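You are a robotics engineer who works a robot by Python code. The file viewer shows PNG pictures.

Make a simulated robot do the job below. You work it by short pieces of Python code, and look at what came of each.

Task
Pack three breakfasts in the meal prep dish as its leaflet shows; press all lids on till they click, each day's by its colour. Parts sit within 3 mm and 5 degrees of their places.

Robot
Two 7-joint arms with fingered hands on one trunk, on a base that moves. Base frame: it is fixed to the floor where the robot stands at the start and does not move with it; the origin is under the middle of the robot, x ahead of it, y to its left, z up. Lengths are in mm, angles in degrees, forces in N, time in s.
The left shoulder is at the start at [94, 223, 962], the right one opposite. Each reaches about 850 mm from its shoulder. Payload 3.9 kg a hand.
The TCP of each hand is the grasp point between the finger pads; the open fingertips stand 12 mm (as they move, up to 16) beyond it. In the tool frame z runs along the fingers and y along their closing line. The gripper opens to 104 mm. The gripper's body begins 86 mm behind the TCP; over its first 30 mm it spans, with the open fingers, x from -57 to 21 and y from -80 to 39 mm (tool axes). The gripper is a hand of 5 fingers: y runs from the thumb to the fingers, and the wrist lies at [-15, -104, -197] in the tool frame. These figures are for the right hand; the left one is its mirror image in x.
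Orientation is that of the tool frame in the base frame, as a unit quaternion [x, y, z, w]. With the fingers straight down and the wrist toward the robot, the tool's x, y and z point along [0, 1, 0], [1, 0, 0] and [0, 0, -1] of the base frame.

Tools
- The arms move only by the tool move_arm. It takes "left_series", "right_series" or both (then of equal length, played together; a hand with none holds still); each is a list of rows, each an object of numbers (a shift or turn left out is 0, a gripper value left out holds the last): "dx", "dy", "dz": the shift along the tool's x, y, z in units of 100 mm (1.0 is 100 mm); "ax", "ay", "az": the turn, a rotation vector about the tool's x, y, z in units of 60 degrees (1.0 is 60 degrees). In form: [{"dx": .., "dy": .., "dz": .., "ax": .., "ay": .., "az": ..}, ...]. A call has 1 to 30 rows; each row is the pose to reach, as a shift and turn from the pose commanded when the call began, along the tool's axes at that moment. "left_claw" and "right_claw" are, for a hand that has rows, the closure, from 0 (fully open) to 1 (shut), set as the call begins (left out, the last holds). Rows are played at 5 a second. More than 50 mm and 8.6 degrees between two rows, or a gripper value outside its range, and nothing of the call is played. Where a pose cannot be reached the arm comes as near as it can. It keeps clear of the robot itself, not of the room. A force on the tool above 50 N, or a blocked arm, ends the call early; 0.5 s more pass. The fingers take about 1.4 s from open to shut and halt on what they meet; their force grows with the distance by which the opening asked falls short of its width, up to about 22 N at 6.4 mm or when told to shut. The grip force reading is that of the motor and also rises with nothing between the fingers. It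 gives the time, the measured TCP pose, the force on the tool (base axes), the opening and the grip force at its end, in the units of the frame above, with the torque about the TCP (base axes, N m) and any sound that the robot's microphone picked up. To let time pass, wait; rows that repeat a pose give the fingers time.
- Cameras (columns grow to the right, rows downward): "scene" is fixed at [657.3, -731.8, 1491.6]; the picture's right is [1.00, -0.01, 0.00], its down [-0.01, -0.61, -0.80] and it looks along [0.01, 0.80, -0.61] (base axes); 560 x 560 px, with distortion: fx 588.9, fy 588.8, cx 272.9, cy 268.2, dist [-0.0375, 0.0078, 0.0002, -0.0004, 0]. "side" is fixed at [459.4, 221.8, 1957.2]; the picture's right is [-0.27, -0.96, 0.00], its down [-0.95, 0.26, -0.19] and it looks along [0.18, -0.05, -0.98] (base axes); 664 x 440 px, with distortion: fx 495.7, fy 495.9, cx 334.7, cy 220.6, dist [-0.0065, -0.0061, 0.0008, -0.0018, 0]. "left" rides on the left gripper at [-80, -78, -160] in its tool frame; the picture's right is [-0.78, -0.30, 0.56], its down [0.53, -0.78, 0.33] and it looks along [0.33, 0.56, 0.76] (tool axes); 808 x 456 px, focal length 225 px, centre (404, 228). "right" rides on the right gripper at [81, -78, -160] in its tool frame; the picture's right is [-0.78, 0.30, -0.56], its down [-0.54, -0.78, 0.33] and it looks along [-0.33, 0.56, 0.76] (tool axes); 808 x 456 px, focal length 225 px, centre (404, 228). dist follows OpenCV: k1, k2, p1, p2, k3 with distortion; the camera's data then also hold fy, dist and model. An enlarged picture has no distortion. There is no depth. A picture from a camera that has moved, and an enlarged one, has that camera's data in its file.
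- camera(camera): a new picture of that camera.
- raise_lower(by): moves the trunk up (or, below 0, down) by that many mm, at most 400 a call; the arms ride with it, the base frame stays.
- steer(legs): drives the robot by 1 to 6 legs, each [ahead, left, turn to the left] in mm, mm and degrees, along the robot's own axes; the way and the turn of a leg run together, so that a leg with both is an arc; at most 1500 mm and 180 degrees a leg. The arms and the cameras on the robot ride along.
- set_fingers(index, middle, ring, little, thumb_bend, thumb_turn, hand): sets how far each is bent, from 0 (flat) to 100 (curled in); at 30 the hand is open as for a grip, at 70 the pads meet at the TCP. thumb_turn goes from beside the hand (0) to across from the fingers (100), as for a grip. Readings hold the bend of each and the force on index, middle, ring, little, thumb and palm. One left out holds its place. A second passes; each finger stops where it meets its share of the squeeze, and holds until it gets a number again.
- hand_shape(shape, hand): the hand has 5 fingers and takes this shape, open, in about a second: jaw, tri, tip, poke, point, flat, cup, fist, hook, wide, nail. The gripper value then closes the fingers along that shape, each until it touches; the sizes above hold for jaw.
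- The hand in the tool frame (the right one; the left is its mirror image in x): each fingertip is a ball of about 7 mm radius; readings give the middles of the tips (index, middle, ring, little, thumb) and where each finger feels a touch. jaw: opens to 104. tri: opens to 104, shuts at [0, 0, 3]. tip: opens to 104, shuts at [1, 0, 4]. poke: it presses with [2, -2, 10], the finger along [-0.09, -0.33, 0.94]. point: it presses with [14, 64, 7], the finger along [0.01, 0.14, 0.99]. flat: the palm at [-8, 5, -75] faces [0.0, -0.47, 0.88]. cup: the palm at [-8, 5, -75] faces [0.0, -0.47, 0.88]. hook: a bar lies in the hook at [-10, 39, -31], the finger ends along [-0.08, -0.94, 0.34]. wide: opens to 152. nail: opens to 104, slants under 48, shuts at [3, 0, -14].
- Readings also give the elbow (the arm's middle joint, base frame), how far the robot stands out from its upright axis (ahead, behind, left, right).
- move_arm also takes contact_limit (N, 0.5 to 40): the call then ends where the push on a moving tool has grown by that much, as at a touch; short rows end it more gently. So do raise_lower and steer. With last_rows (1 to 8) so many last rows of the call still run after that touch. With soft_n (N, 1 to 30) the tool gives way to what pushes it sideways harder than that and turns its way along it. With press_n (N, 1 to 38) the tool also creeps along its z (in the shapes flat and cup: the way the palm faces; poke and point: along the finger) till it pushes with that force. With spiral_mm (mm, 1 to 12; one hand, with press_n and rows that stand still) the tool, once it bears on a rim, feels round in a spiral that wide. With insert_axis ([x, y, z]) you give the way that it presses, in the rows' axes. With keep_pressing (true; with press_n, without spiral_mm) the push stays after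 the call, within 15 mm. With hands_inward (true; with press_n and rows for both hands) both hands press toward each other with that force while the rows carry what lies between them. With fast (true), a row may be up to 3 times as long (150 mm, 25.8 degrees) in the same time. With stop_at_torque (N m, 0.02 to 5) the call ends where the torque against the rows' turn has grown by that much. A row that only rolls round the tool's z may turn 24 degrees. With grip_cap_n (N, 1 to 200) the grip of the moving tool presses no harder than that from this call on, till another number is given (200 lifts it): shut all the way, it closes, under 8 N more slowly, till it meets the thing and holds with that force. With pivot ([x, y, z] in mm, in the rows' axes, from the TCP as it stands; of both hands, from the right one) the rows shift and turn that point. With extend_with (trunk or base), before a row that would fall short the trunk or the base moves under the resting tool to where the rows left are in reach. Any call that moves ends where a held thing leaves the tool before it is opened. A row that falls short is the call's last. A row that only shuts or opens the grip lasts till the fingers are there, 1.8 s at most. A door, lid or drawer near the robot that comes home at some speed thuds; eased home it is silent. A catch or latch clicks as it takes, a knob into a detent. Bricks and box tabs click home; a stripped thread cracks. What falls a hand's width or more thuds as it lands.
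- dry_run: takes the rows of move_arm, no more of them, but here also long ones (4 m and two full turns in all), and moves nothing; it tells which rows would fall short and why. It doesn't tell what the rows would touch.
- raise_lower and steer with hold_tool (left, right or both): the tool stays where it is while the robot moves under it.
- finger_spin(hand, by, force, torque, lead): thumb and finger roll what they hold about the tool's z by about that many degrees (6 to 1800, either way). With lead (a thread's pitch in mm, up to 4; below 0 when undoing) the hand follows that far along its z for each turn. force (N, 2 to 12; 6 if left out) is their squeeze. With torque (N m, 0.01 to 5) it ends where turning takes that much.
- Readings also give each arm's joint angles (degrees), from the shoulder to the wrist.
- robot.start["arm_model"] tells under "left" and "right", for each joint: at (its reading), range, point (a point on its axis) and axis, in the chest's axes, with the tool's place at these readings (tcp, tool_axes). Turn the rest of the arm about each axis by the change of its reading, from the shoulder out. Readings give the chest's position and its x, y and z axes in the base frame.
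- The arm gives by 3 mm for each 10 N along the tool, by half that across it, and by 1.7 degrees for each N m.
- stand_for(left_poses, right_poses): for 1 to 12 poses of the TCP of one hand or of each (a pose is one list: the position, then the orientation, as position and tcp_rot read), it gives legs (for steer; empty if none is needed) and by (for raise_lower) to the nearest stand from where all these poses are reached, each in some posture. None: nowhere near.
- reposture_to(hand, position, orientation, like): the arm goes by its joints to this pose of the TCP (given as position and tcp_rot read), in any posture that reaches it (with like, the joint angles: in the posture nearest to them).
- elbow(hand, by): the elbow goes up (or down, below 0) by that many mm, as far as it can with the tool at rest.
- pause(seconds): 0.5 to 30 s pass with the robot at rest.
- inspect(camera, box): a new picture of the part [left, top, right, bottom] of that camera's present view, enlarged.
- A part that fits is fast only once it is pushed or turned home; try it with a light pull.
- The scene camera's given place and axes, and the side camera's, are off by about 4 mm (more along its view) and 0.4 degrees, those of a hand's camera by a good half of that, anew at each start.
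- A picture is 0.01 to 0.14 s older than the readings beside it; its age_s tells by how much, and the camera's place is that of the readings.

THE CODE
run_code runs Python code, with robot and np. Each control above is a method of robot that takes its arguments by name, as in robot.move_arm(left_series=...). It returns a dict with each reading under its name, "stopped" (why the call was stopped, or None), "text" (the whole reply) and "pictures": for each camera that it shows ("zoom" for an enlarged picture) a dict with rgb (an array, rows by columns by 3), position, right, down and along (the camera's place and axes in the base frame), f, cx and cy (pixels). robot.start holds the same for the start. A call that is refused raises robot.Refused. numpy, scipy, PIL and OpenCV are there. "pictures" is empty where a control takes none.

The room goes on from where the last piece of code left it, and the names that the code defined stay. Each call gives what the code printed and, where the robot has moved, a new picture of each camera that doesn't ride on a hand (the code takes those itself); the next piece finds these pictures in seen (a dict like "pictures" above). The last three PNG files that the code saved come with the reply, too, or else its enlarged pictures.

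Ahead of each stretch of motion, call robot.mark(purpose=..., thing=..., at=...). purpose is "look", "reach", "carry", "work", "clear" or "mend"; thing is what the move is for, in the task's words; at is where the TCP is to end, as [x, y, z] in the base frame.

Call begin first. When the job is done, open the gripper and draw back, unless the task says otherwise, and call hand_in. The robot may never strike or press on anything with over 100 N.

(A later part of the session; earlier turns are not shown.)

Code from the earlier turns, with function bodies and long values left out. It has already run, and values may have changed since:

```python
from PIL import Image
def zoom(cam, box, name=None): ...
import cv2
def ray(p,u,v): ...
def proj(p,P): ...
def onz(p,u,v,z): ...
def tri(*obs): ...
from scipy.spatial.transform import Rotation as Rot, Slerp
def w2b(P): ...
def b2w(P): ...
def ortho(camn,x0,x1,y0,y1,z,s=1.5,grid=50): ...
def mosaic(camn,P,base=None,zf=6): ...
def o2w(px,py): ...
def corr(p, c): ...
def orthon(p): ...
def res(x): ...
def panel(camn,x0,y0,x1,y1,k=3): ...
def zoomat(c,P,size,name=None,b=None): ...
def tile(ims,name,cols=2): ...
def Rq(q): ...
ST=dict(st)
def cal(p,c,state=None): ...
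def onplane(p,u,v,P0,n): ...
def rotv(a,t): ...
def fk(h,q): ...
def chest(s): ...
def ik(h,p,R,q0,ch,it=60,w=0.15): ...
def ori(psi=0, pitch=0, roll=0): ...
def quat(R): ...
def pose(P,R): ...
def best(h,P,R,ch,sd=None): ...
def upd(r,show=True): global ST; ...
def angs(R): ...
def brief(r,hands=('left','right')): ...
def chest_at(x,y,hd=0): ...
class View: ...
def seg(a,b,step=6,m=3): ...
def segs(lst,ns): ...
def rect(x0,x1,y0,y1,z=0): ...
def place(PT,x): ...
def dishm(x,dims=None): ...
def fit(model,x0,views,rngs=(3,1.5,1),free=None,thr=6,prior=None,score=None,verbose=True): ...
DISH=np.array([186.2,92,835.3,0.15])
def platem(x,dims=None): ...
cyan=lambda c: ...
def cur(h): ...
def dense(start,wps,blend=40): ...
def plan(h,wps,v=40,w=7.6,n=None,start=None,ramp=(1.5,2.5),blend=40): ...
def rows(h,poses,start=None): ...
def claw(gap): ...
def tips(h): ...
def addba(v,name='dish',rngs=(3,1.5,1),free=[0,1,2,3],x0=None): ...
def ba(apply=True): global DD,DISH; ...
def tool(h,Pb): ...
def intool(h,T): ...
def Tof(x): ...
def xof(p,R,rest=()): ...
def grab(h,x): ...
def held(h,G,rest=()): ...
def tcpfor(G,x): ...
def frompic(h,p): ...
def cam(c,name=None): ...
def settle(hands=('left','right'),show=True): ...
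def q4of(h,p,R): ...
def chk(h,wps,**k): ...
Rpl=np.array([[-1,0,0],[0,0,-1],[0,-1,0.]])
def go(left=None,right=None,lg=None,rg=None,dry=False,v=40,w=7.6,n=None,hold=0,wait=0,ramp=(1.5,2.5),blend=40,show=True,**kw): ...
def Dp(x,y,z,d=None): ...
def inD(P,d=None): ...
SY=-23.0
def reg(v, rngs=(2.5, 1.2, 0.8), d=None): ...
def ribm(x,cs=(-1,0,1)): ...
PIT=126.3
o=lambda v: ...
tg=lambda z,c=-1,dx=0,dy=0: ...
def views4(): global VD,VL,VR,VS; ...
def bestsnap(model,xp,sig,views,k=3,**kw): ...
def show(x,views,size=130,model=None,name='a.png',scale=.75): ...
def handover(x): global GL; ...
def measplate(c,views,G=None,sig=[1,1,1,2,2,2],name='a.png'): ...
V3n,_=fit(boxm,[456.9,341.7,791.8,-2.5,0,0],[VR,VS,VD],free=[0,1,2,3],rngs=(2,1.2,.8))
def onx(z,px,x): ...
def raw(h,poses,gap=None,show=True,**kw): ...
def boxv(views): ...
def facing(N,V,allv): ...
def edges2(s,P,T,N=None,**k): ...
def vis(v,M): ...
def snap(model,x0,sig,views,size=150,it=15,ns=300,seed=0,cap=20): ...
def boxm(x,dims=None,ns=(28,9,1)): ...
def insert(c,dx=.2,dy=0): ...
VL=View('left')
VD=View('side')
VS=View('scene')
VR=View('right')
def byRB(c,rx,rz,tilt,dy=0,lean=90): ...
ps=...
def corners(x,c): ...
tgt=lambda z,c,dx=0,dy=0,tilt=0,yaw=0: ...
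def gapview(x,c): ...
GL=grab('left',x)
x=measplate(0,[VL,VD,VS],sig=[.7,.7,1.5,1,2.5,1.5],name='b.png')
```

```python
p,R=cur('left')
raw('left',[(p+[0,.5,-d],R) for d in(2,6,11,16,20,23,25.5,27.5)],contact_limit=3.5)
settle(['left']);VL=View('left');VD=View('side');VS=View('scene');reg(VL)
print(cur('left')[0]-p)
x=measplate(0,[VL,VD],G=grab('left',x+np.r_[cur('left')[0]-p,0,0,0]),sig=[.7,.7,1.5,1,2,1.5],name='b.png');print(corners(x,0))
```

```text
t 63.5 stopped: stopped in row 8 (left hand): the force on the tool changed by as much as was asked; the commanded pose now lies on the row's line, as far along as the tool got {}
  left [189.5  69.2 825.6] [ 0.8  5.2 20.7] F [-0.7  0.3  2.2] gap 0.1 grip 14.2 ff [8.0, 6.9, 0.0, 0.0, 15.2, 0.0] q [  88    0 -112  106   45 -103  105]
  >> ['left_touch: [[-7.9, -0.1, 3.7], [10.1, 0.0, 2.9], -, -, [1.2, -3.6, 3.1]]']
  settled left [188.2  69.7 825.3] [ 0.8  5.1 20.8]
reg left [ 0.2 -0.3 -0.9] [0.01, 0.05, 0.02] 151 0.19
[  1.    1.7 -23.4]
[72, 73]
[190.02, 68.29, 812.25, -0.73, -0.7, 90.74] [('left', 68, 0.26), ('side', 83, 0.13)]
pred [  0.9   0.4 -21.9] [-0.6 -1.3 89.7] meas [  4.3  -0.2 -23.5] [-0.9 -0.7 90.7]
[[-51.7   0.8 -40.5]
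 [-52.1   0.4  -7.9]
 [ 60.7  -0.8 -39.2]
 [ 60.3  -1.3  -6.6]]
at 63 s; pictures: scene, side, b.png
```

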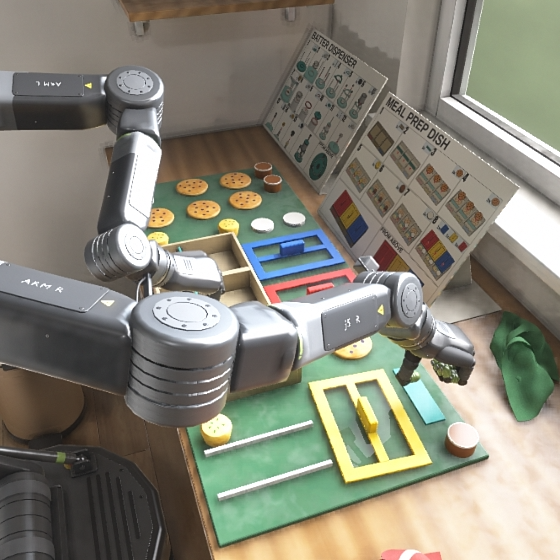

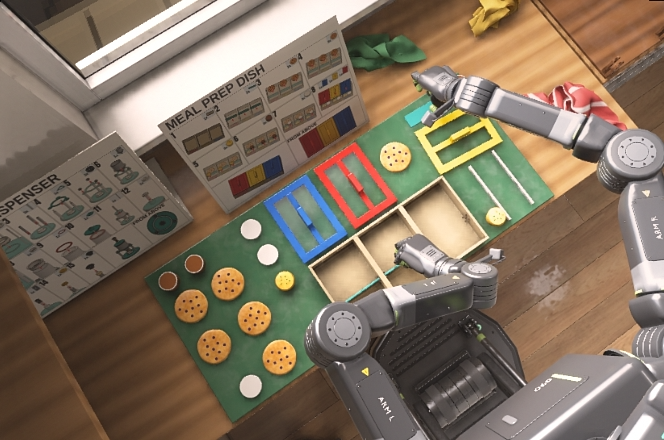

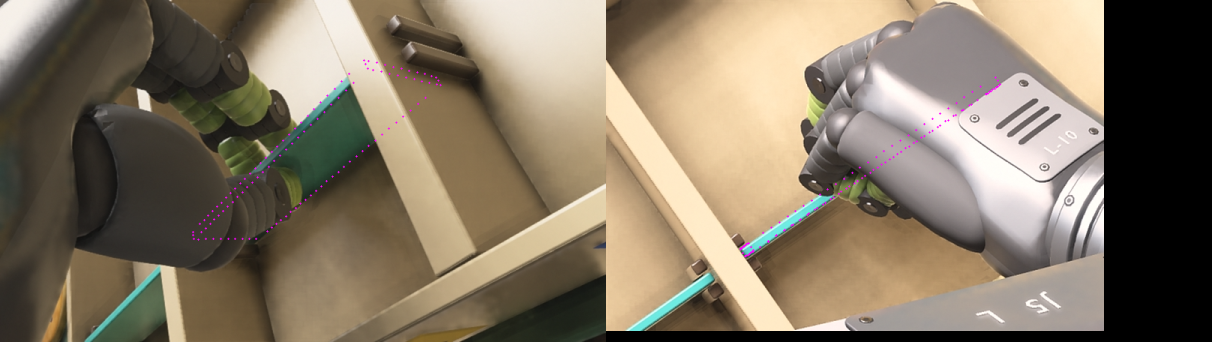

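```python
pl,Rl=cur('left')
wl=[(pl+[3,0,60],Rl),([215,120,1010],ori(0))]
wr=[([456,354.5,818],ori(-2.3))]
robot.mark(purpose='clear',thing="Tuesday's divider",at=list(w2b([215,120,1010])))
go(left=wl,right=wr,lg=24,rg=58,wait=1)
settle();views4();print(ST['right_fingertips']);print(tips('right')[[0,4]])
V3n,_=fit(boxm,V3n,[VR,VS,VD],free=[0,1,2,3],rngs=(2,1.2,.8))
zr=VR.look(intool('right',[5,-15,5]),110,np.r_[tips('right')[[0,4]],vis(VR,boxm(V3n))]);zs=VS.look(intool('right',[0,-15,10]),120,tips('right')[[0,4]])
tile([zr['shown'],zs['shown']],'a.png')
Image.fromarray(VL.ortho(-10,380,0,185,828,k=2.5)).save('b.png')
```

```text
t 67.2 stopped: None {}
  left [ 216.   118.8 1009. ] [0.  0.3 0.4] F [ 0.2  0.7 -0.2] gap 23.0 grip 0.1 ff [0.0, 0.0, 0.0, 0.0, 0.1, 0.0] q [101  12 -87 108  61 -96  93]
  right [455.9 354.3 817.1] [-2.3  0.   0.2] F [-0.1 -0.5  0.9] gap 57.7 grip 0.0 ff [0.0, 0.0, 0.0, 0.1, 0.0, 0.0] q [  85   36 -101   60   68  -42   41]
  settled left [ 214.3  119.2 1007.2] [-0.2  0.2  0.3]
  settled right [455.  355.6 817.8] [-2.  -0.2  0.2]
[[0.5, 35.6, -6.4], [-9.5, -3.6, -46.4], [-25.5, -6.5, -55.3], [-36.9, -7.6, -62.7], [0.6, -36.7, -7.8]]
[[455.8 391.3 824.1]
 [453.2 319.  825.7]]
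[456.69, 342.1, 792.2, -2.55, 0.0, 0.0] [('right', 83, 0.36), ('scene', 91, 0.07), ('side', 83, 0.22)]
at 67 s; pictures: scene, side, a.png, b.png
```

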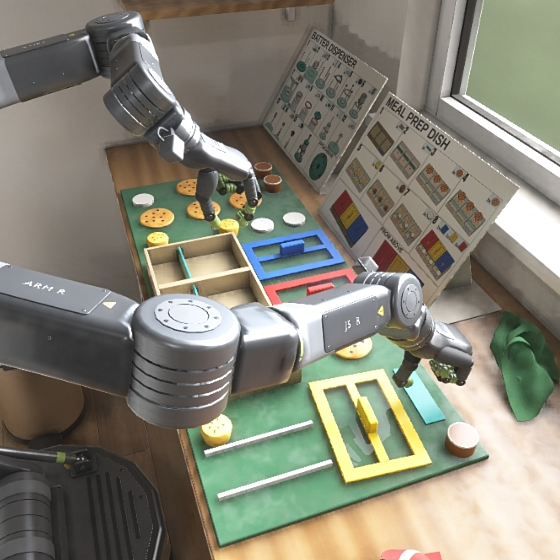

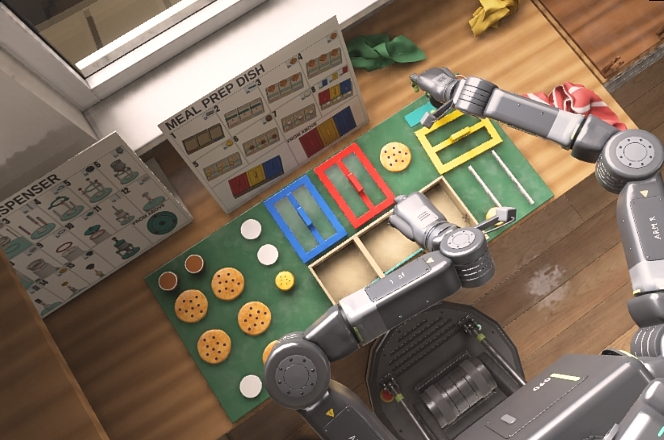

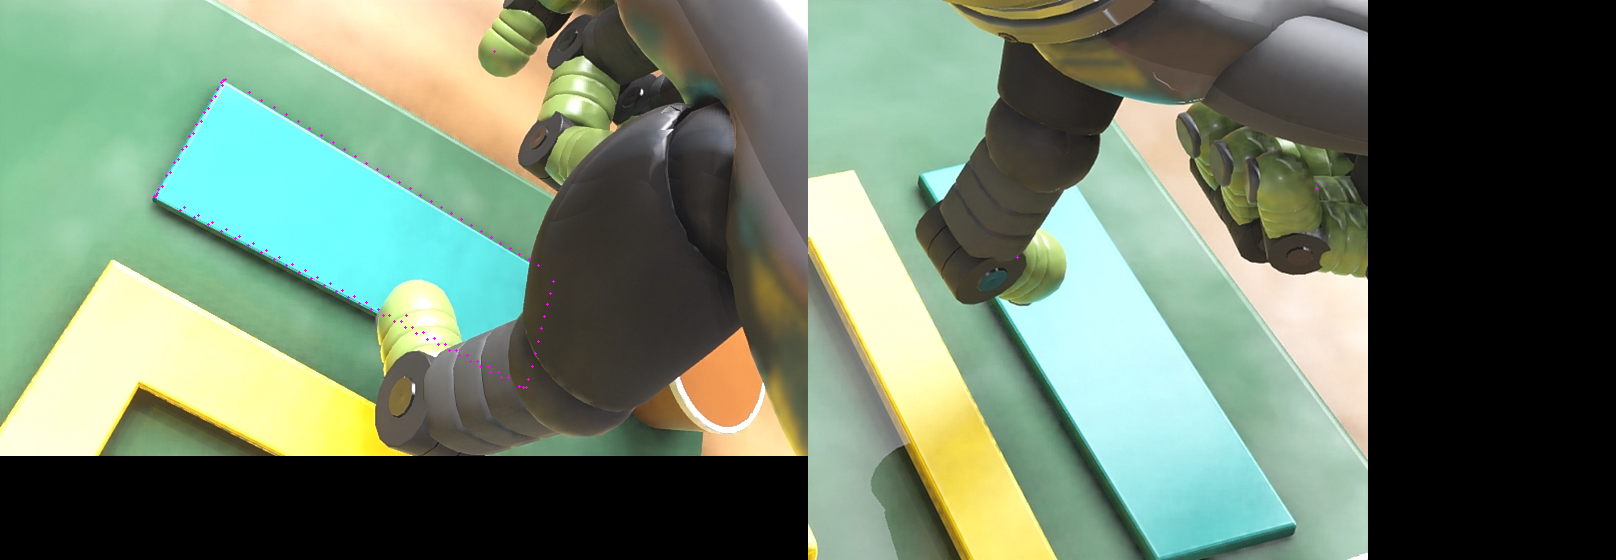

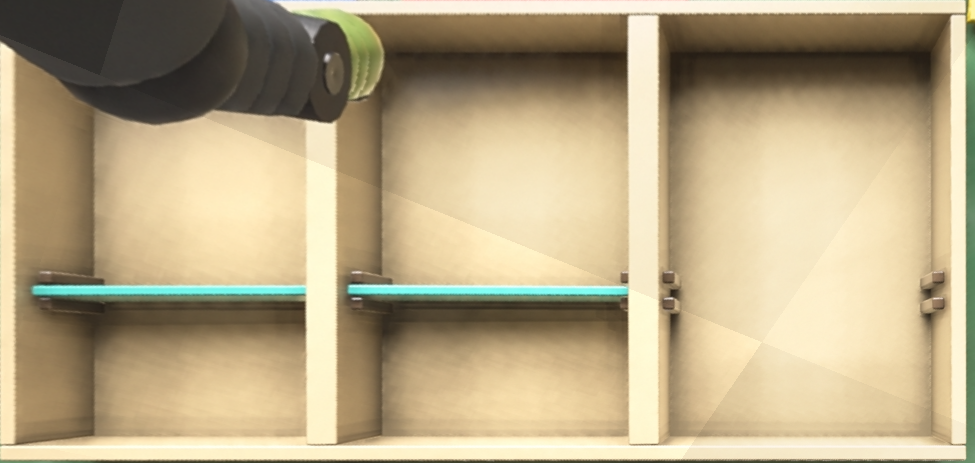

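```python
robot.mark(purpose='reach',thing='third divider, to push it clear of the yellow lid',at=list(w2b([458,372,812])))
go(right=[([458.5,373,812],ori(-2.3))],rg=96,v=8)
settle(['right']);VR=View('right');VS=View('scene');print(ST['right_fingertips']);print(tips('right')[[0,4]])
V3n,_=fit(boxm,V3n,[VR,VS],free=[0,1,2,3],rngs=(2,1.2,.8))
zr=VR.look(intool('right',[5,-45,5]),80,np.r_[tips('right')[[0,4]]]);zs=VS.look(intool('right',[0,-45,10]),100,tips('right')[[0,4]])
tile([zr['shown'],zs['shown']],'a.png')
```

```text
t 68.6 stopped: None {}
  right [459.5 372.7 811.8] [-2.6  0.2 -0.4] F [1.  0.7 0.1] gap 94.4 grip 0.1 ff [0.1, 0.0, 0.1, 0.0, 0.1, 0.1] q [  84   32 -100   52   71  -41   36]
  settled right [458.1 371.9 811.6] [-2.5  0.  -0.2]
[[-0.1, 51.9, 4.2], [-9.5, -3.6, -46.4], [-25.5, -6.5, -55.3], [-36.9, -7.6, -62.7], [-0.2, -56.6, 2.6]]
[[460.5 423.8 807.4]
 [455.7 315.4 808.9]]
[455.28, 343.3, 790.14, -2.38, 0.0, 0.0] [('right', 59, 0.34), ('scene', 99, 0.11)]
at 69 s; pictures: scene, side, a.png
```

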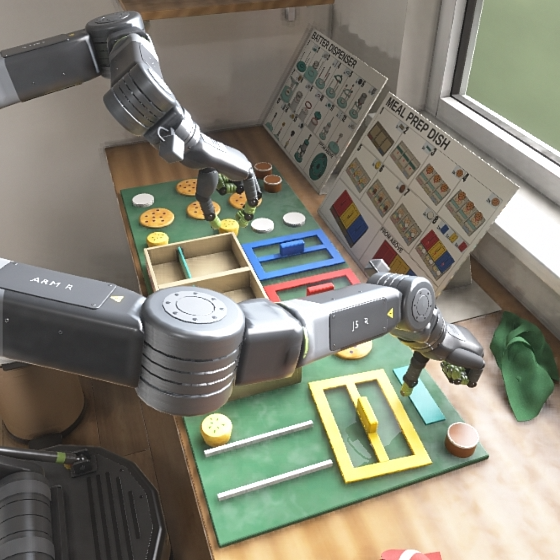

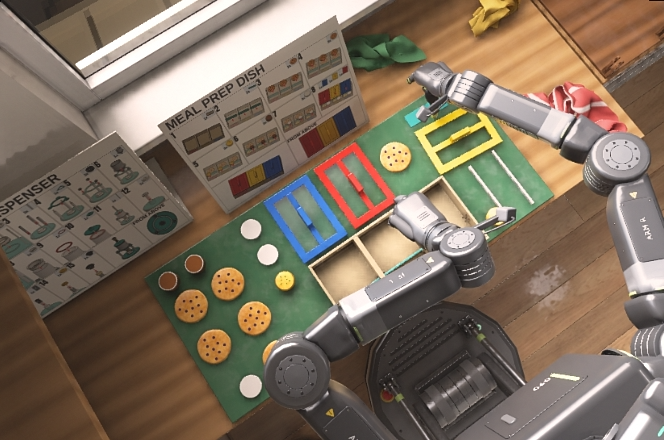

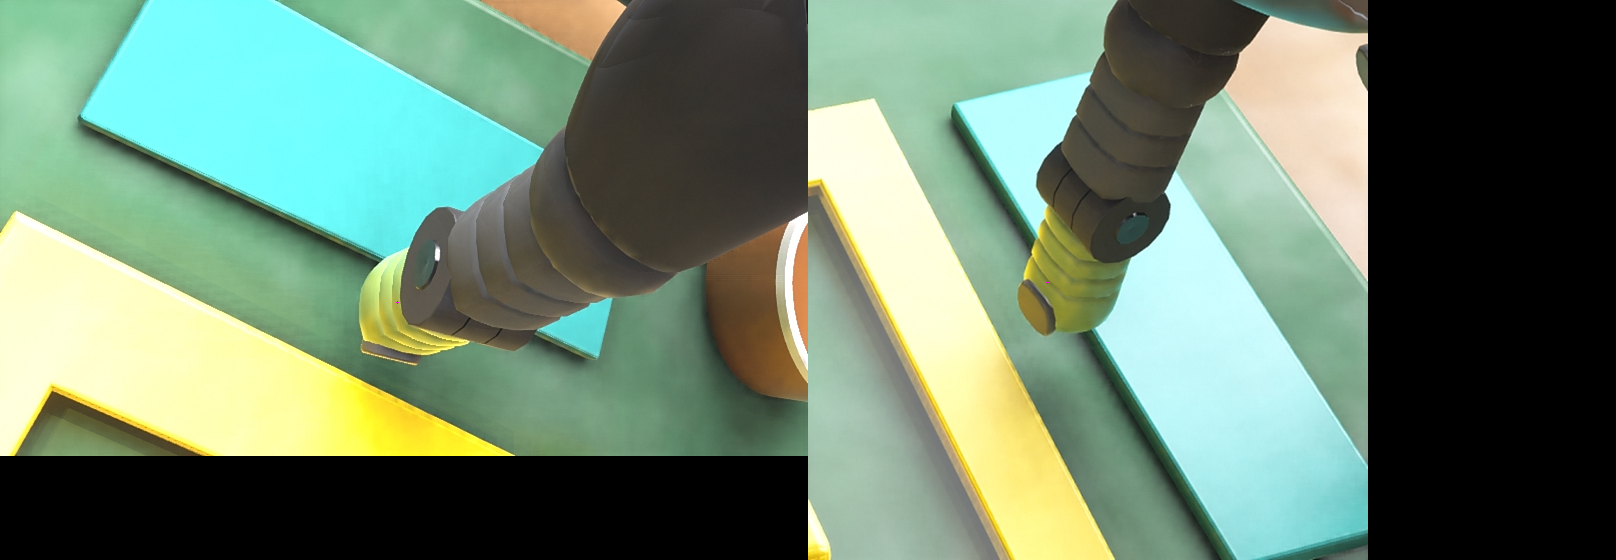

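```python
p,R=cur('right');dirn=np.array([np.sin(np.radians(2.4)),np.cos(np.radians(2.4)),0])
a=p+[0.5,1.5,-9.2]
robot.mark(purpose='work',thing='push the third divider clear of the yellow lid',at=list(w2b(a+dirn*29)))
go(right=[(p+[.5,1.5,-3],R,1),(a,R,1.5),(a+dirn*29,R)],v=6,contact_limit=5)
settle(['right']);VR=View('right');VS=View('scene');VD=View('side')
xp=np.array([457.5,369,792.2,-2.4,0,0])
V3n=bestsnap(boxm,xp,[2,3,0,5],[VR,VS,VD],k=2)
V3n,_=fit(boxm,V3n,[VR,VS,VD],free=[0,1,3],rngs=(1.2,.8));show(V3n,[VR,VS],140)
```

```text
t 71.8 stopped: None {}
  right [462.8 403.3 804.4] [-2.5  0.3 -0.5] F [ 0.8  0.8 -0.2] gap 93.0 grip 0.1 ff [0.0, 0.0, 0.1, 0.0, 0.1, 0.0] q [ 81  23 -97  33  80 -39  21]
  settled right [461.6 403.  803.8] [-2.4  0.1 -0.3]
[156, 156]
[457.71, 369.28, 792.2, -1.08, 0.0, 0.0] [('right', 66, 0.58), ('scene', 109, 0.17), ('side', 76, 0.21)]
at 72 s; pictures: scene, side, a.png
```

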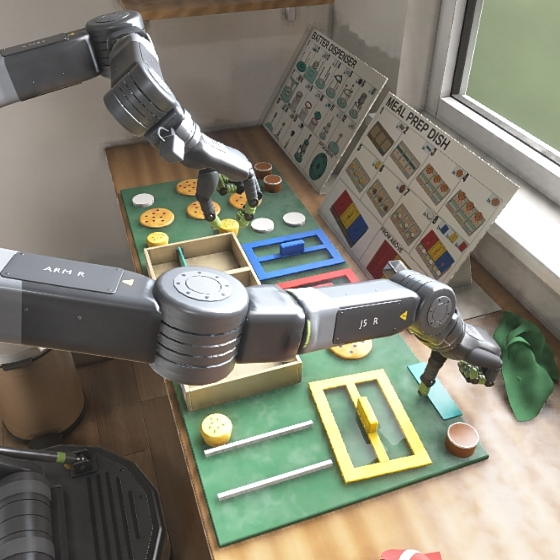

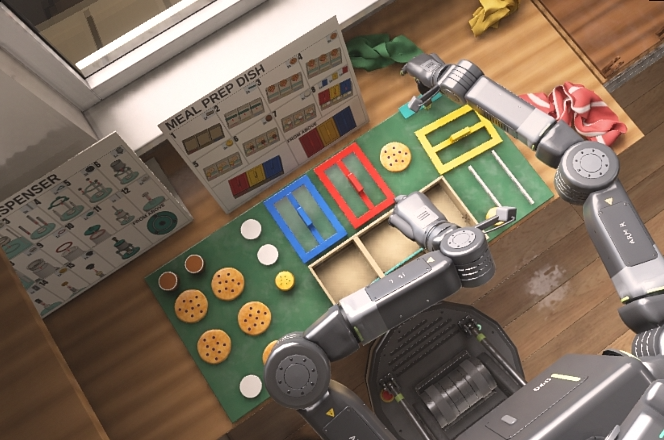

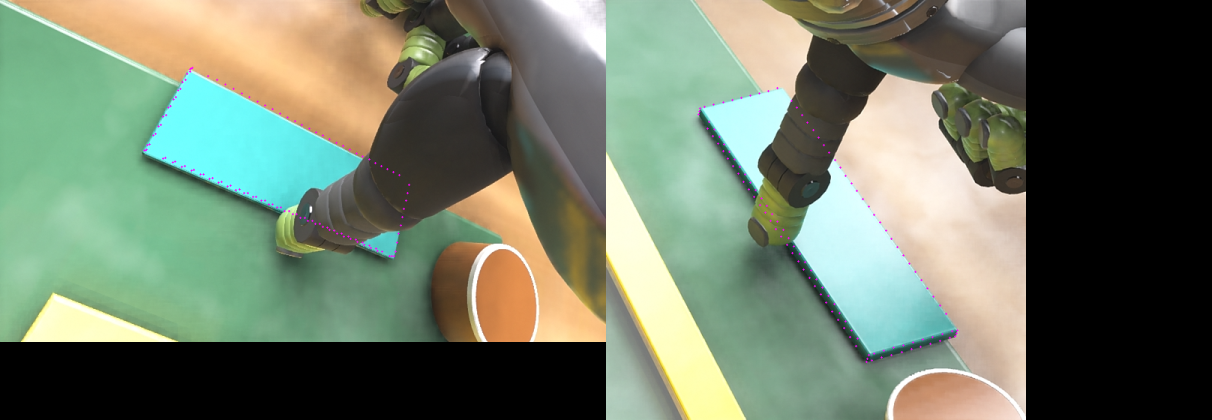

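```python
a3=np.radians(V3n[3]);g3=V3n[:2]+40*np.array([np.cos(a3),np.sin(a3)])
p,R=cur('right');R3=ori(V3n[3])
robot.mark(purpose='reach',thing='third divider on the mat',at=list(w2b([*g3,784])))
go(right=[(p+[3,-5,9],R,5),([*g3,811],R3,8),([*g3,792],R3)],rg=44,v=11,contact_limit=5)
settle(['right']);VR=View('right');VS=View('scene');VD=View('side');print(ST['right_fingertips']);print(tips('right')[[0,4]])
V3n,_=fit(boxm,V3n,[VR,VS,VD],free=[0,1,3],rngs=(1.5,.8))
zr=VR.look(intool('right',[0,-5,-8]),80,np.r_[tips('right')[[0,4]],vis(VR,boxm(V3n))]);zs=VS.look(intool('right',[0,-10,-10]),110,tips('right')[[0,4]])
tile([zr['shown'],zs['shown']],'a.png')
```

```text
t 75.0 stopped: None {}
  right [498.1 367.3 791.6] [-1.1  0.2  0.1] F [ 0.5 -0.9  0. ] gap 43.2 grip 0.1 ff [0.0, 0.1, 0.0, 0.0, 0.0, 0.1] q [ 80  34 -97  48  76 -37  25]
  settled right [496.4 369.4 792.8] [-1.2  0.   0.3]
[[1.7, 28.5, -13.9], [-9.5, -3.6, -46.4], [-24.9, -6.7, -54.9], [-36.1, -8.1, -62.8], [0.6, -30.0, -16.0]]
[[495.4 398.  806.7]
 [495.3 339.4 808.8]]
[457.6, 370.44, 792.2, -1.0, 0.0, 0.0] [('right', 73, 0.27), ('scene', 86, 0.42), ('side', 82, 0.26)]
at 75 s; pictures: scene, side, a.png
```

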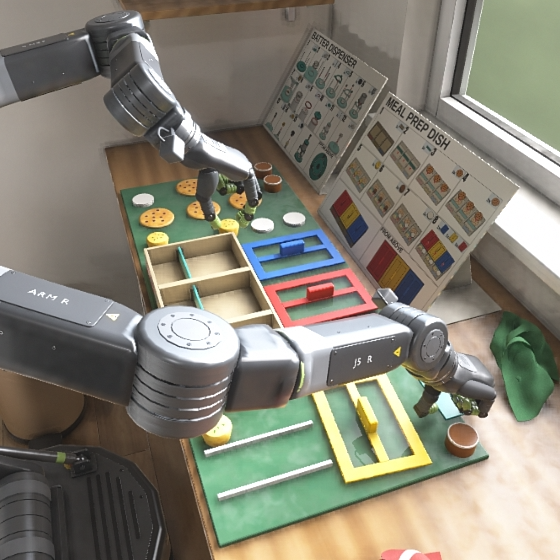

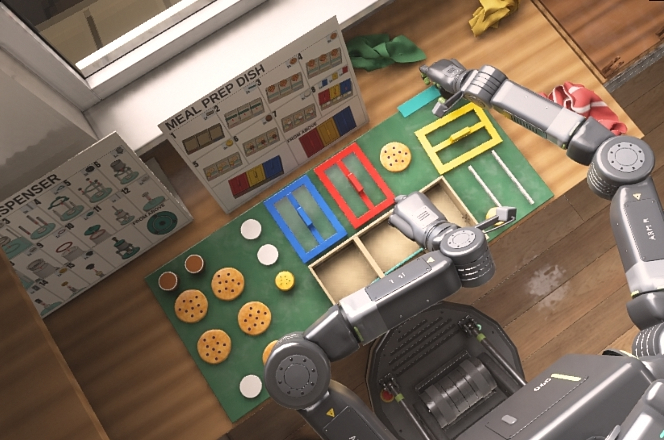

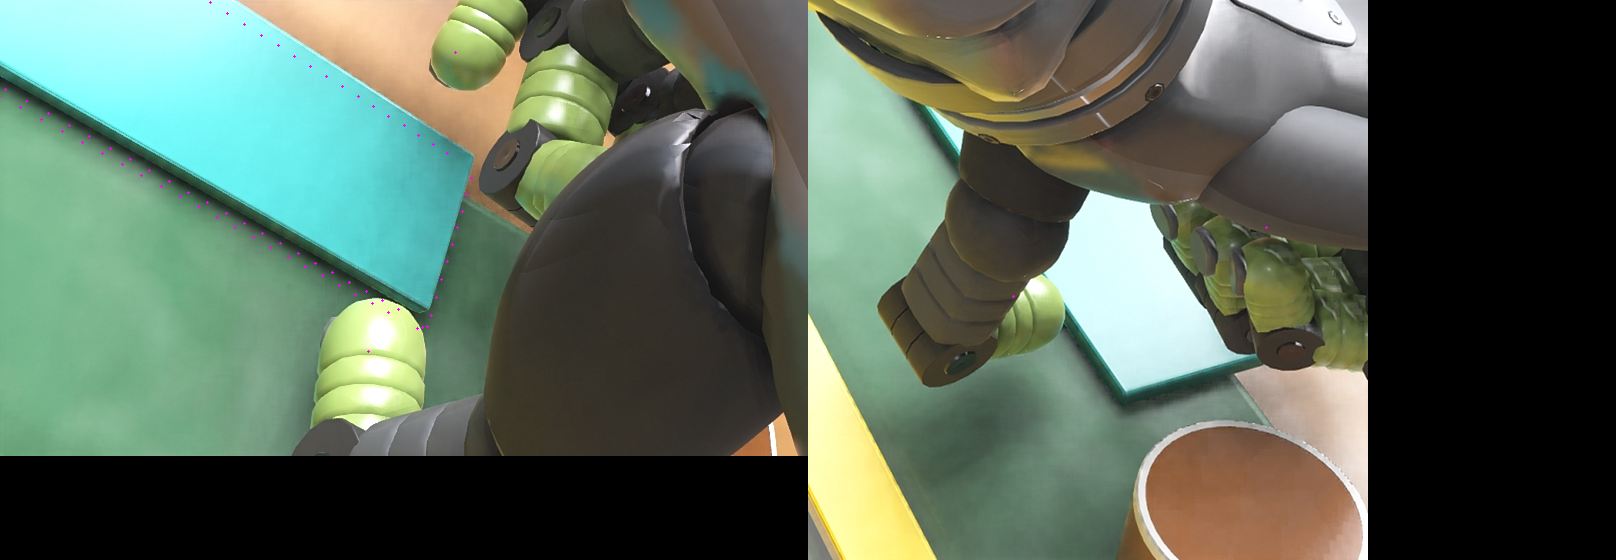

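```python
V3n=bestsnap(boxm,V3n+[0,4,0,0,0,0],[2,3,0,4],[VR,VS,VD],k=2)
V3n,_=fit(boxm,V3n,[VR,VS,VD],free=[0,1,3],rngs=(1.2,.8))
x,_=fit(boxm,V3n,[VR],free=[0,1,3],rngs=(1.2,.8));show(V3n,[VR,VD],130)
```

```text
[161, 165]
[457.62, 373.35, 792.2, -1.08, 0.0, 0.0] [('right', 70, 0.3), ('scene', 76, 0.31), ('side', 102, 0.1)]
[456.88, 373.55, 792.2, -1.14, 0.0, 0.0] [('right', 69, 0.2)]
at 75 s; pictures: a.png
```

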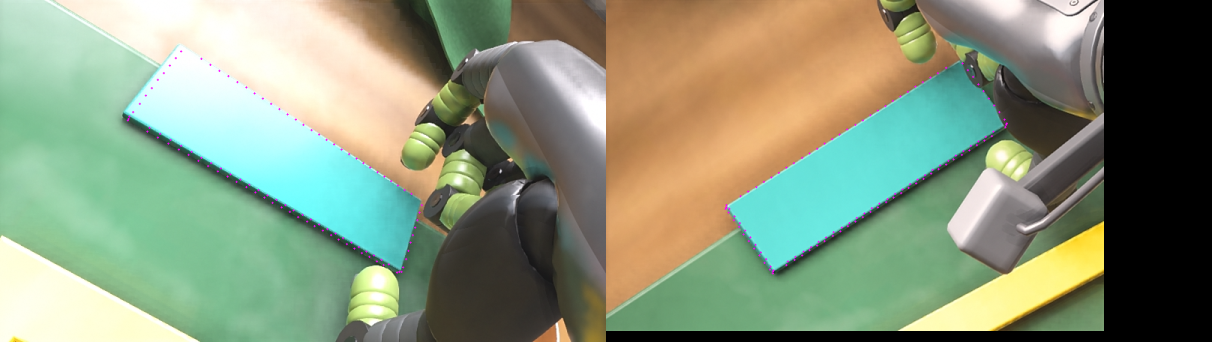

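```python
R3=ori(-1.1)
go(right=[([498,372.3,789.5],R3,1),([498,372.3,786],R3)],v=4,contact_limit=3)
go(right=[],n=3,press_n=3)
go(right=[],n=1,rg=0,grip_cap_n=5,press_n=3)
print(ST['right_fingertips'])
p,R=cur('right')
robot.mark(purpose='carry',thing='third divider',at=list(w2b(p+[0,0,16])))
raw('right',[(p+[0,0,d],R) for d in(6,13,16)])
settle(['right']);VR=View('right');VS=View('scene');VD=View('side');print(ST['right_fingertips'])
xp=V3n+[0,0,15,0,0,0]
x=bestsnap(boxm,xp,[2,2,4,3,5,5],[VR,VS,VD],k=2)
x,_=fit(boxm,x,[VR,VS,VD],rngs=(1.2,.8));show(x,[VR,VS,VD],130)
GR=grab('right',x);print(GR[0],Rot.from_matrix(GR[1]).as_euler('ZYX',degrees=True))
```

```text
t 77.0 stopped: None {}
  right [498.3 372.  784.6] [-1.4  0.  -0.3] F [-0.4  0.8  0.6] gap 43.2 grip 0.1 ff [0.1, 0.1, 0.1, 0.0, 0.0, 0.1] q [ 79  33 -97  45  76 -36  24]
t 77.9 stopped: None {}
  right [499.1 372.1 783. ] [-1.3  0.  -0.3] F [-0.3 -0.1  3.2] gap 43.2 grip 0.1 ff [0.0, 0.1, 0.0, 0.1, 3.1, 0.0] q [ 79  33 -96  45  77 -36  23]
  >> ['right_mean force: [0.13, -0.26, 0.7]', 'right_touch: [-, -, -, -, [-2.2, -24.6, -7.5]]']
t 79.4 stopped: None {}
  right [498.8 371.1 783.5] [-1.4 -0.1 -0.2] F [-0.6 -1.4  3.2] gap 28.1 grip 4.6 ff [6.7, 0.1, 0.1, 0.1, 9.3, 0.0] q [ 79  33 -96  45  77 -36  23]
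  >> ['right_touch: [[-0.1, 15.8, -8.0], -, -, -, [0.0, -18.0, -8.7]]']
[[1.5, 19.7, -13.9], [-9.4, -4.4, -52.0], [-24.7, -6.9, -59.4], [-35.5, -8.4, -66.0], [2.7, -22.3, -15.0]]
t 80.5 stopped: None {}
  right [500.1 371.5 796.4] [-1.3  0.  -0.4] F [ 0.7  0.1 -0.3] gap 27.1 grip 5.3 ff [5.8, 0.1, 0.1, 0.1, 6.0, 0.0] q [ 80  34 -96  47  76 -38  24]
  >> ['right_touch: [[0.1, 15.2, -8.8], -, -, -, [-1.2, -17.0, -8.1]]']
  settled right [498.4 371.1 797.3] [-1.2 -0.1 -0.2]
[[1.9, 20.0, -13.3], [-9.3, -3.1, -56.8], [-25.5, -5.6, -63.5], [-37.3, -5.2, -70.0], [2.7, -22.3, -15.0]]
[178, 176]
[458.84, 373.47, 799.31, -2.24, -8.44, 0.46] [('right', 80, 0.19), ('scene', 90, 0.2), ('side', 104, 0.18)]
[39.6  1.6 -2.1] [-178.9    8.2 -179.4]
at 81 s; pictures: scene, side, a.png
```

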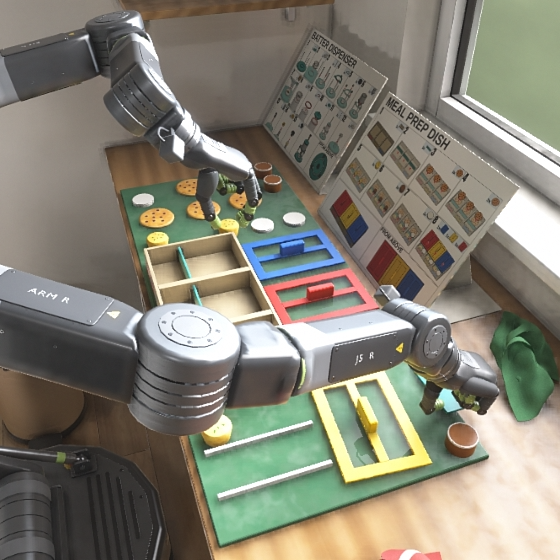

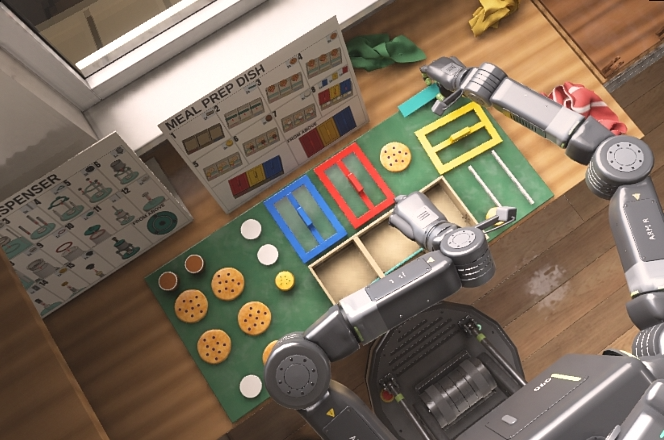

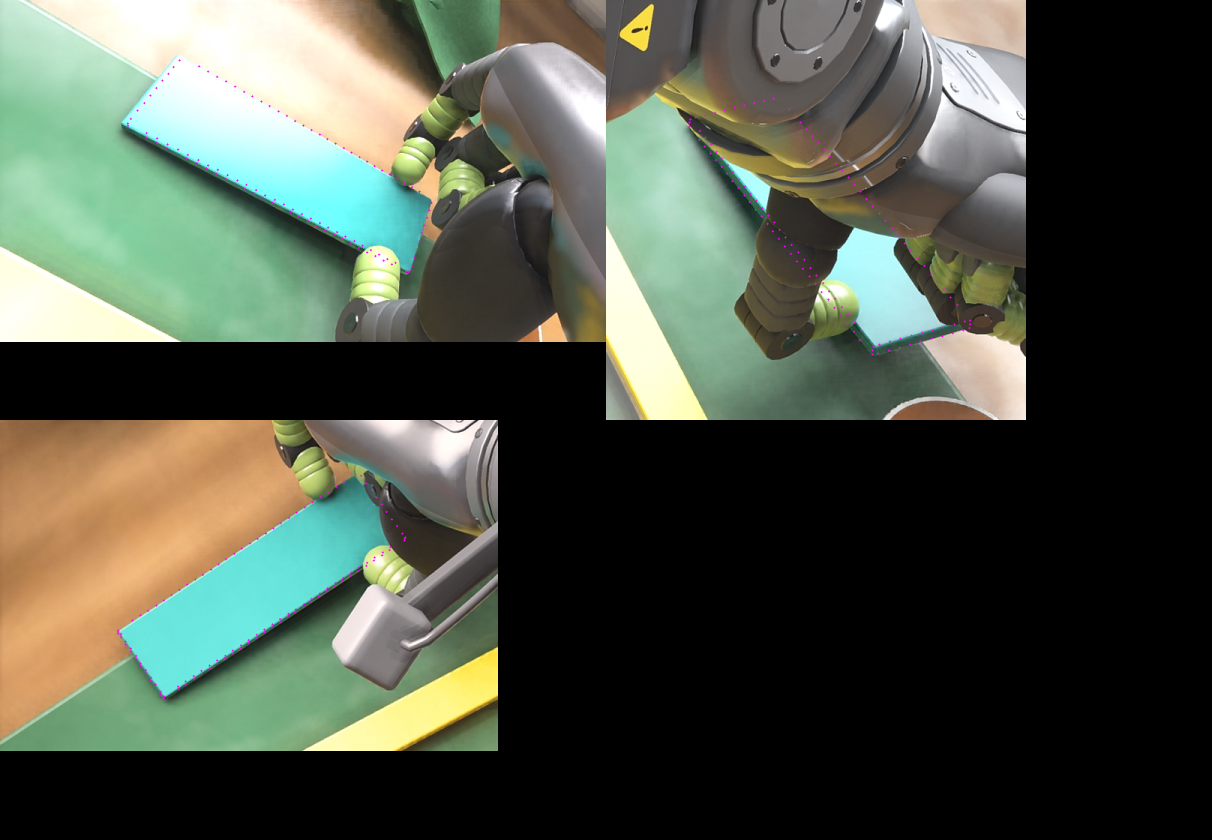

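```python
go(right=[],n=2,rg=0,grip_cap_n=14)
print(ST['right_fingertips'])
p,R=cur('right')
raw('right',[(p+[0,0,d],R) for d in(4,9,12)])
settle(['right']);VR=View('right');VS=View('scene');VD=View('side');print(ST['right_fingertips'])
xp=held('right',GR)
x=bestsnap(boxm,xp,[2,2,3,3,4,5],[VR,VS,VD],k=2)
x,_=fit(boxm,x,[VR,VS,VD],rngs=(1.2,.8));show(x,[VR,VS],130)
GR=grab('right',x);print(GR[0],Rot.from_matrix(GR[1]).as_euler('ZYX',degrees=True))
```

```text
t 81.3 stopped: None {}
  right [499.8 371.6 796.6] [-1.3 -0.  -0.3] F [ 0.4  0.6 -0.4] gap 26.0 grip 14.1 ff [13.2, 0.1, 0.0, 0.0, 13.3, 0.1] q [ 80  34 -96  47  76 -38  24]
  >> ['right_mean force: [0.13, -0.29, -0.19]', 'right_touch: [[-0.5, 15.6, -7.9], -, -, -, [-0.9, -16.8, -6.5]]']
[[3.4, 20.2, -13.4], [-9.4, -3.0, -58.1], [-24.9, -5.4, -65.3], [-37.2, -5.4, -70.1], [2.7, -22.3, -15.0]]
t 82.2 stopped: None {}
  right [496.7 371.1 808.8] [-1.3  0.  -0.3] F [0.4 0.5 0.3] gap 26.0 grip 14.1 ff [13.7, 0.0, 0.0, 0.0, 13.8, 0.0] q [ 82  35 -96  49  75 -39  25]
  >> ['right_touch: [[-0.2, 16.6, -7.4], -, -, -, [-0.9, -17.3, -6.7]]']
  settled right [497.7 371.3 809.9] [-1.1 -0.1 -0.3]
[[3.4, 20.7, -13.3], [-9.4, -3.0, -58.1], [-25.4, -3.6, -64.9], [-36.7, -6.0, -71.2], [2.7, -22.3, -15.0]]
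[183, 183]
[456.37, 372.85, 809.53, -0.4, -9.54, -0.35] [('right', 85, 0.24), ('scene', 95, 0.11), ('side', 102, 0.1)]
[41.4  0.7  0.2] [179.3   9.3 179.7]
at 82 s; pictures: scene, side, a.png
```

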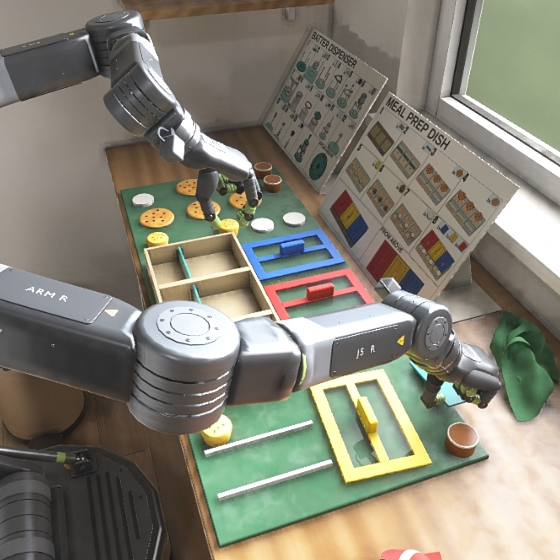

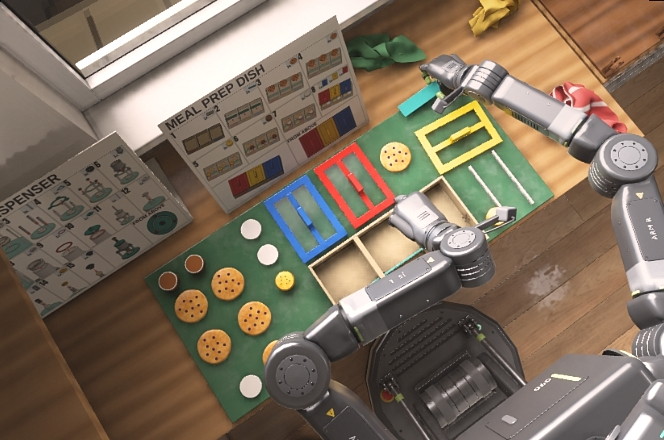

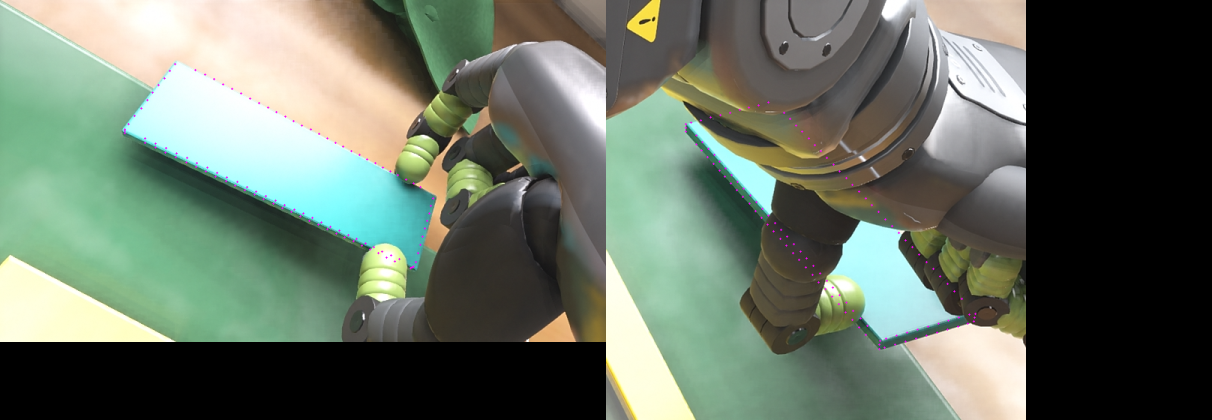

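```python
pH,RH=tcpfor(GR,[225,130,968,1.5,0,90]);print(pH,angs(RH))
p,R=cur('right')
wr=[(p+[-3,-12,55],ori(0,8)),([410,220,950],ori(4,60)),(pH,RH)]
chk('right',wr)
robot.mark(purpose='carry',thing='third divider, upright to the left hand',at=list(w2b(pH)))
go(right=wr,left=[([222,130,1010],ori(0))])
settle();views4()
xp=held('right',GR);xp[3]-=2;print(xp)
x=bestsnap(boxm,xp,[2,3,2,4,3,4],[VR,VL,VS,VD])
x,_=fit(boxm,x,[VR,VL,VS,VD],rngs=(1,.7));show(x,[VR,VL,VS,VD])
```

```text
[265.6 137.6 966.8] [10.8 90.3  0.6]
right [(53, 51), (66, 50), (78, 51), (88, 54), (97, 47), (105, 39), (110, 34), (115, 29), (117, 27), (119, 25), (119, 25), (118, 26), (115, 29), (113, 31), (112, 32)] [ 37  41 -81 112 -93 -76 116] elbow [ 594.6 -149.6  931.9]
t 85.8 stopped: None {}
  left [ 219.8  128.9 1009.6] [-0.1  0.1 -0.1] F [ 0.3 -0.2  0.1] gap 23.0 grip 0.0 ff [0.0, 0.0, 0.0, 0.0, 0.0, 0.0] q [100  12 -87 105  60 -94  91]
  right [266.2 138.  965.9] [10.8 90.4  0.4] F [0.8 0.6 0. ] gap 25.9 grip 13.8 ff [13.5, 0.1, 0.1, 0.1, 13.6, 0.1] q [ 41  41 -87 112 -92 -80 116]
  >> ['right_touch: [[-1.2, 15.5, -6.8], -, -, -, [-1.0, -17.0, -7.4]]']
  settled left [ 219.7  128.2 1010.4] [-0.1 -0.  -0.1]
  settled right [265.8 139.4 965.5] [10.9 90.4  0.4]
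[225.2 131.7 966.5  -0.4  -0.2  90.2]
[85, 87, 88]
[225.14, 136.41, 961.05, -7.07, -1.16, 94.11] [('right', 59, 0.38), ('left', 61, 0.29), ('scene', 62, 0.31), ('side', 65, 0.31)]
at 86 s; pictures: scene, side, a.png
```

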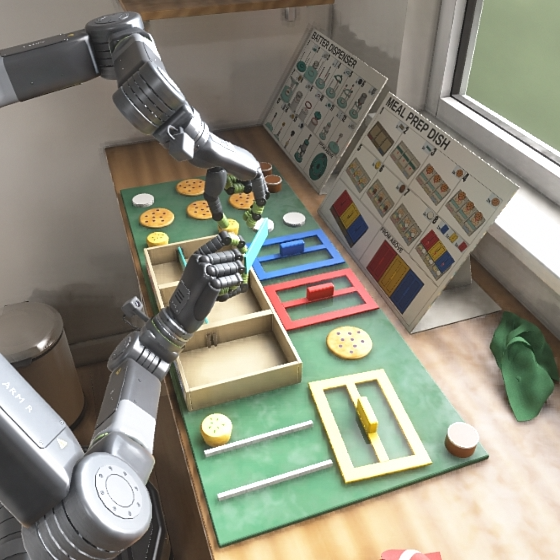

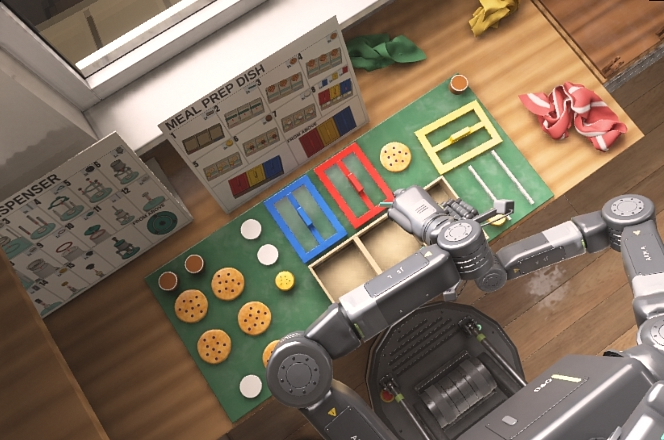

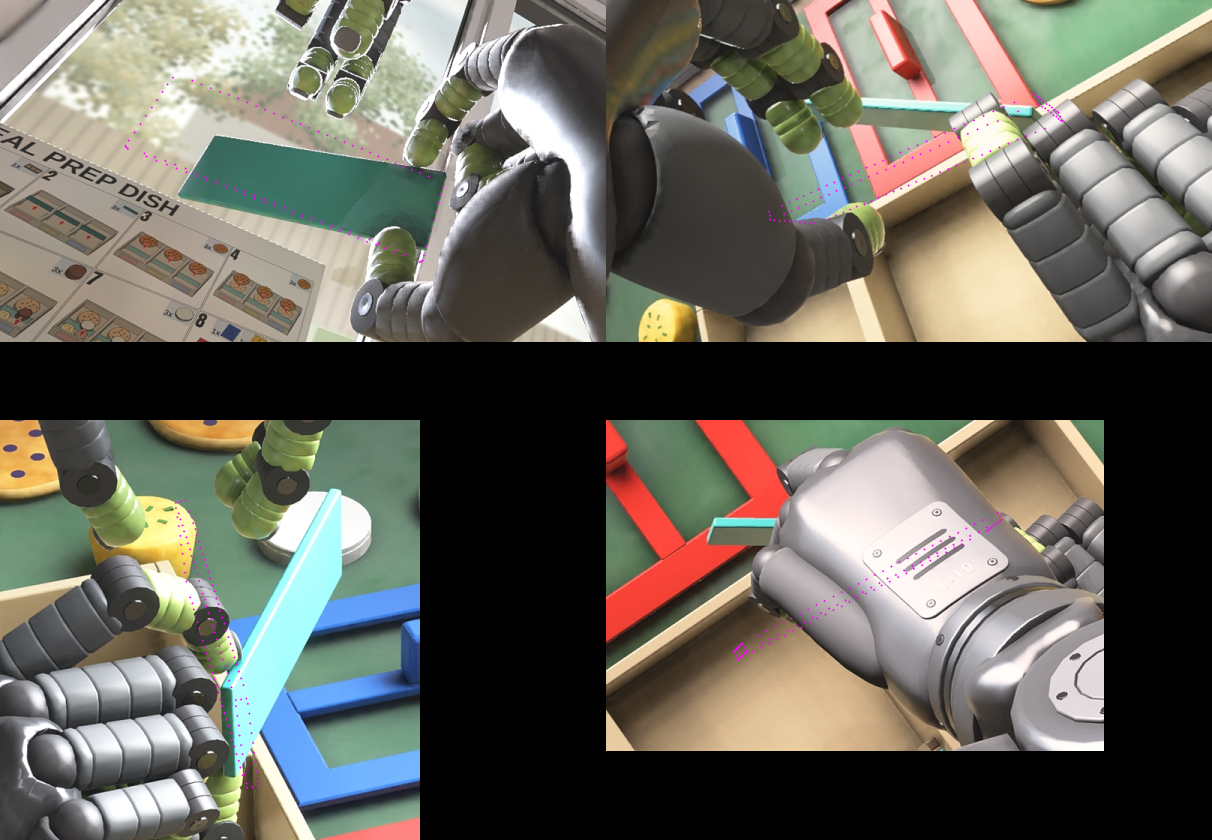

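```python
xp=np.array([233,157,966,-35,0,90])
x=bestsnap(boxm,xp,[3,3,2,4,3,4],[VR,VL,VS,VD])
x,_=fit(boxm,x,[VR,VL,VS,VD],rngs=(1,.7));show(x,[VR,VL,VS,VD])
GLn=(np.array([0,-2.,12.5]),Rpl)
pL,RL=tcpfor(GLn,x);print(pL,angs(RL));chk('left',[(pL+[0,0,25],RL),(pL,RL)])
```

```text
[209, 206, 208]
[232.27, 156.11, 963.93, -34.9, -0.16, 89.52] [('right', 94, 0.22), ('left', 84, 0.17), ('scene', 112, 0.06), ('side', 63, 0.3)]
[233.4 157.9 976.4] [-34.9  -0.5  -0.2]
left [(104, 23), (104, 28), (103, 33), (102, 37), (101, 40), (100, 41), (99, 41), (99, 41)] [ 95  18 -88  99  65 -68  51] elbow [-133.1   14.1 1160.4]
at 86 s; pictures: a.png
```

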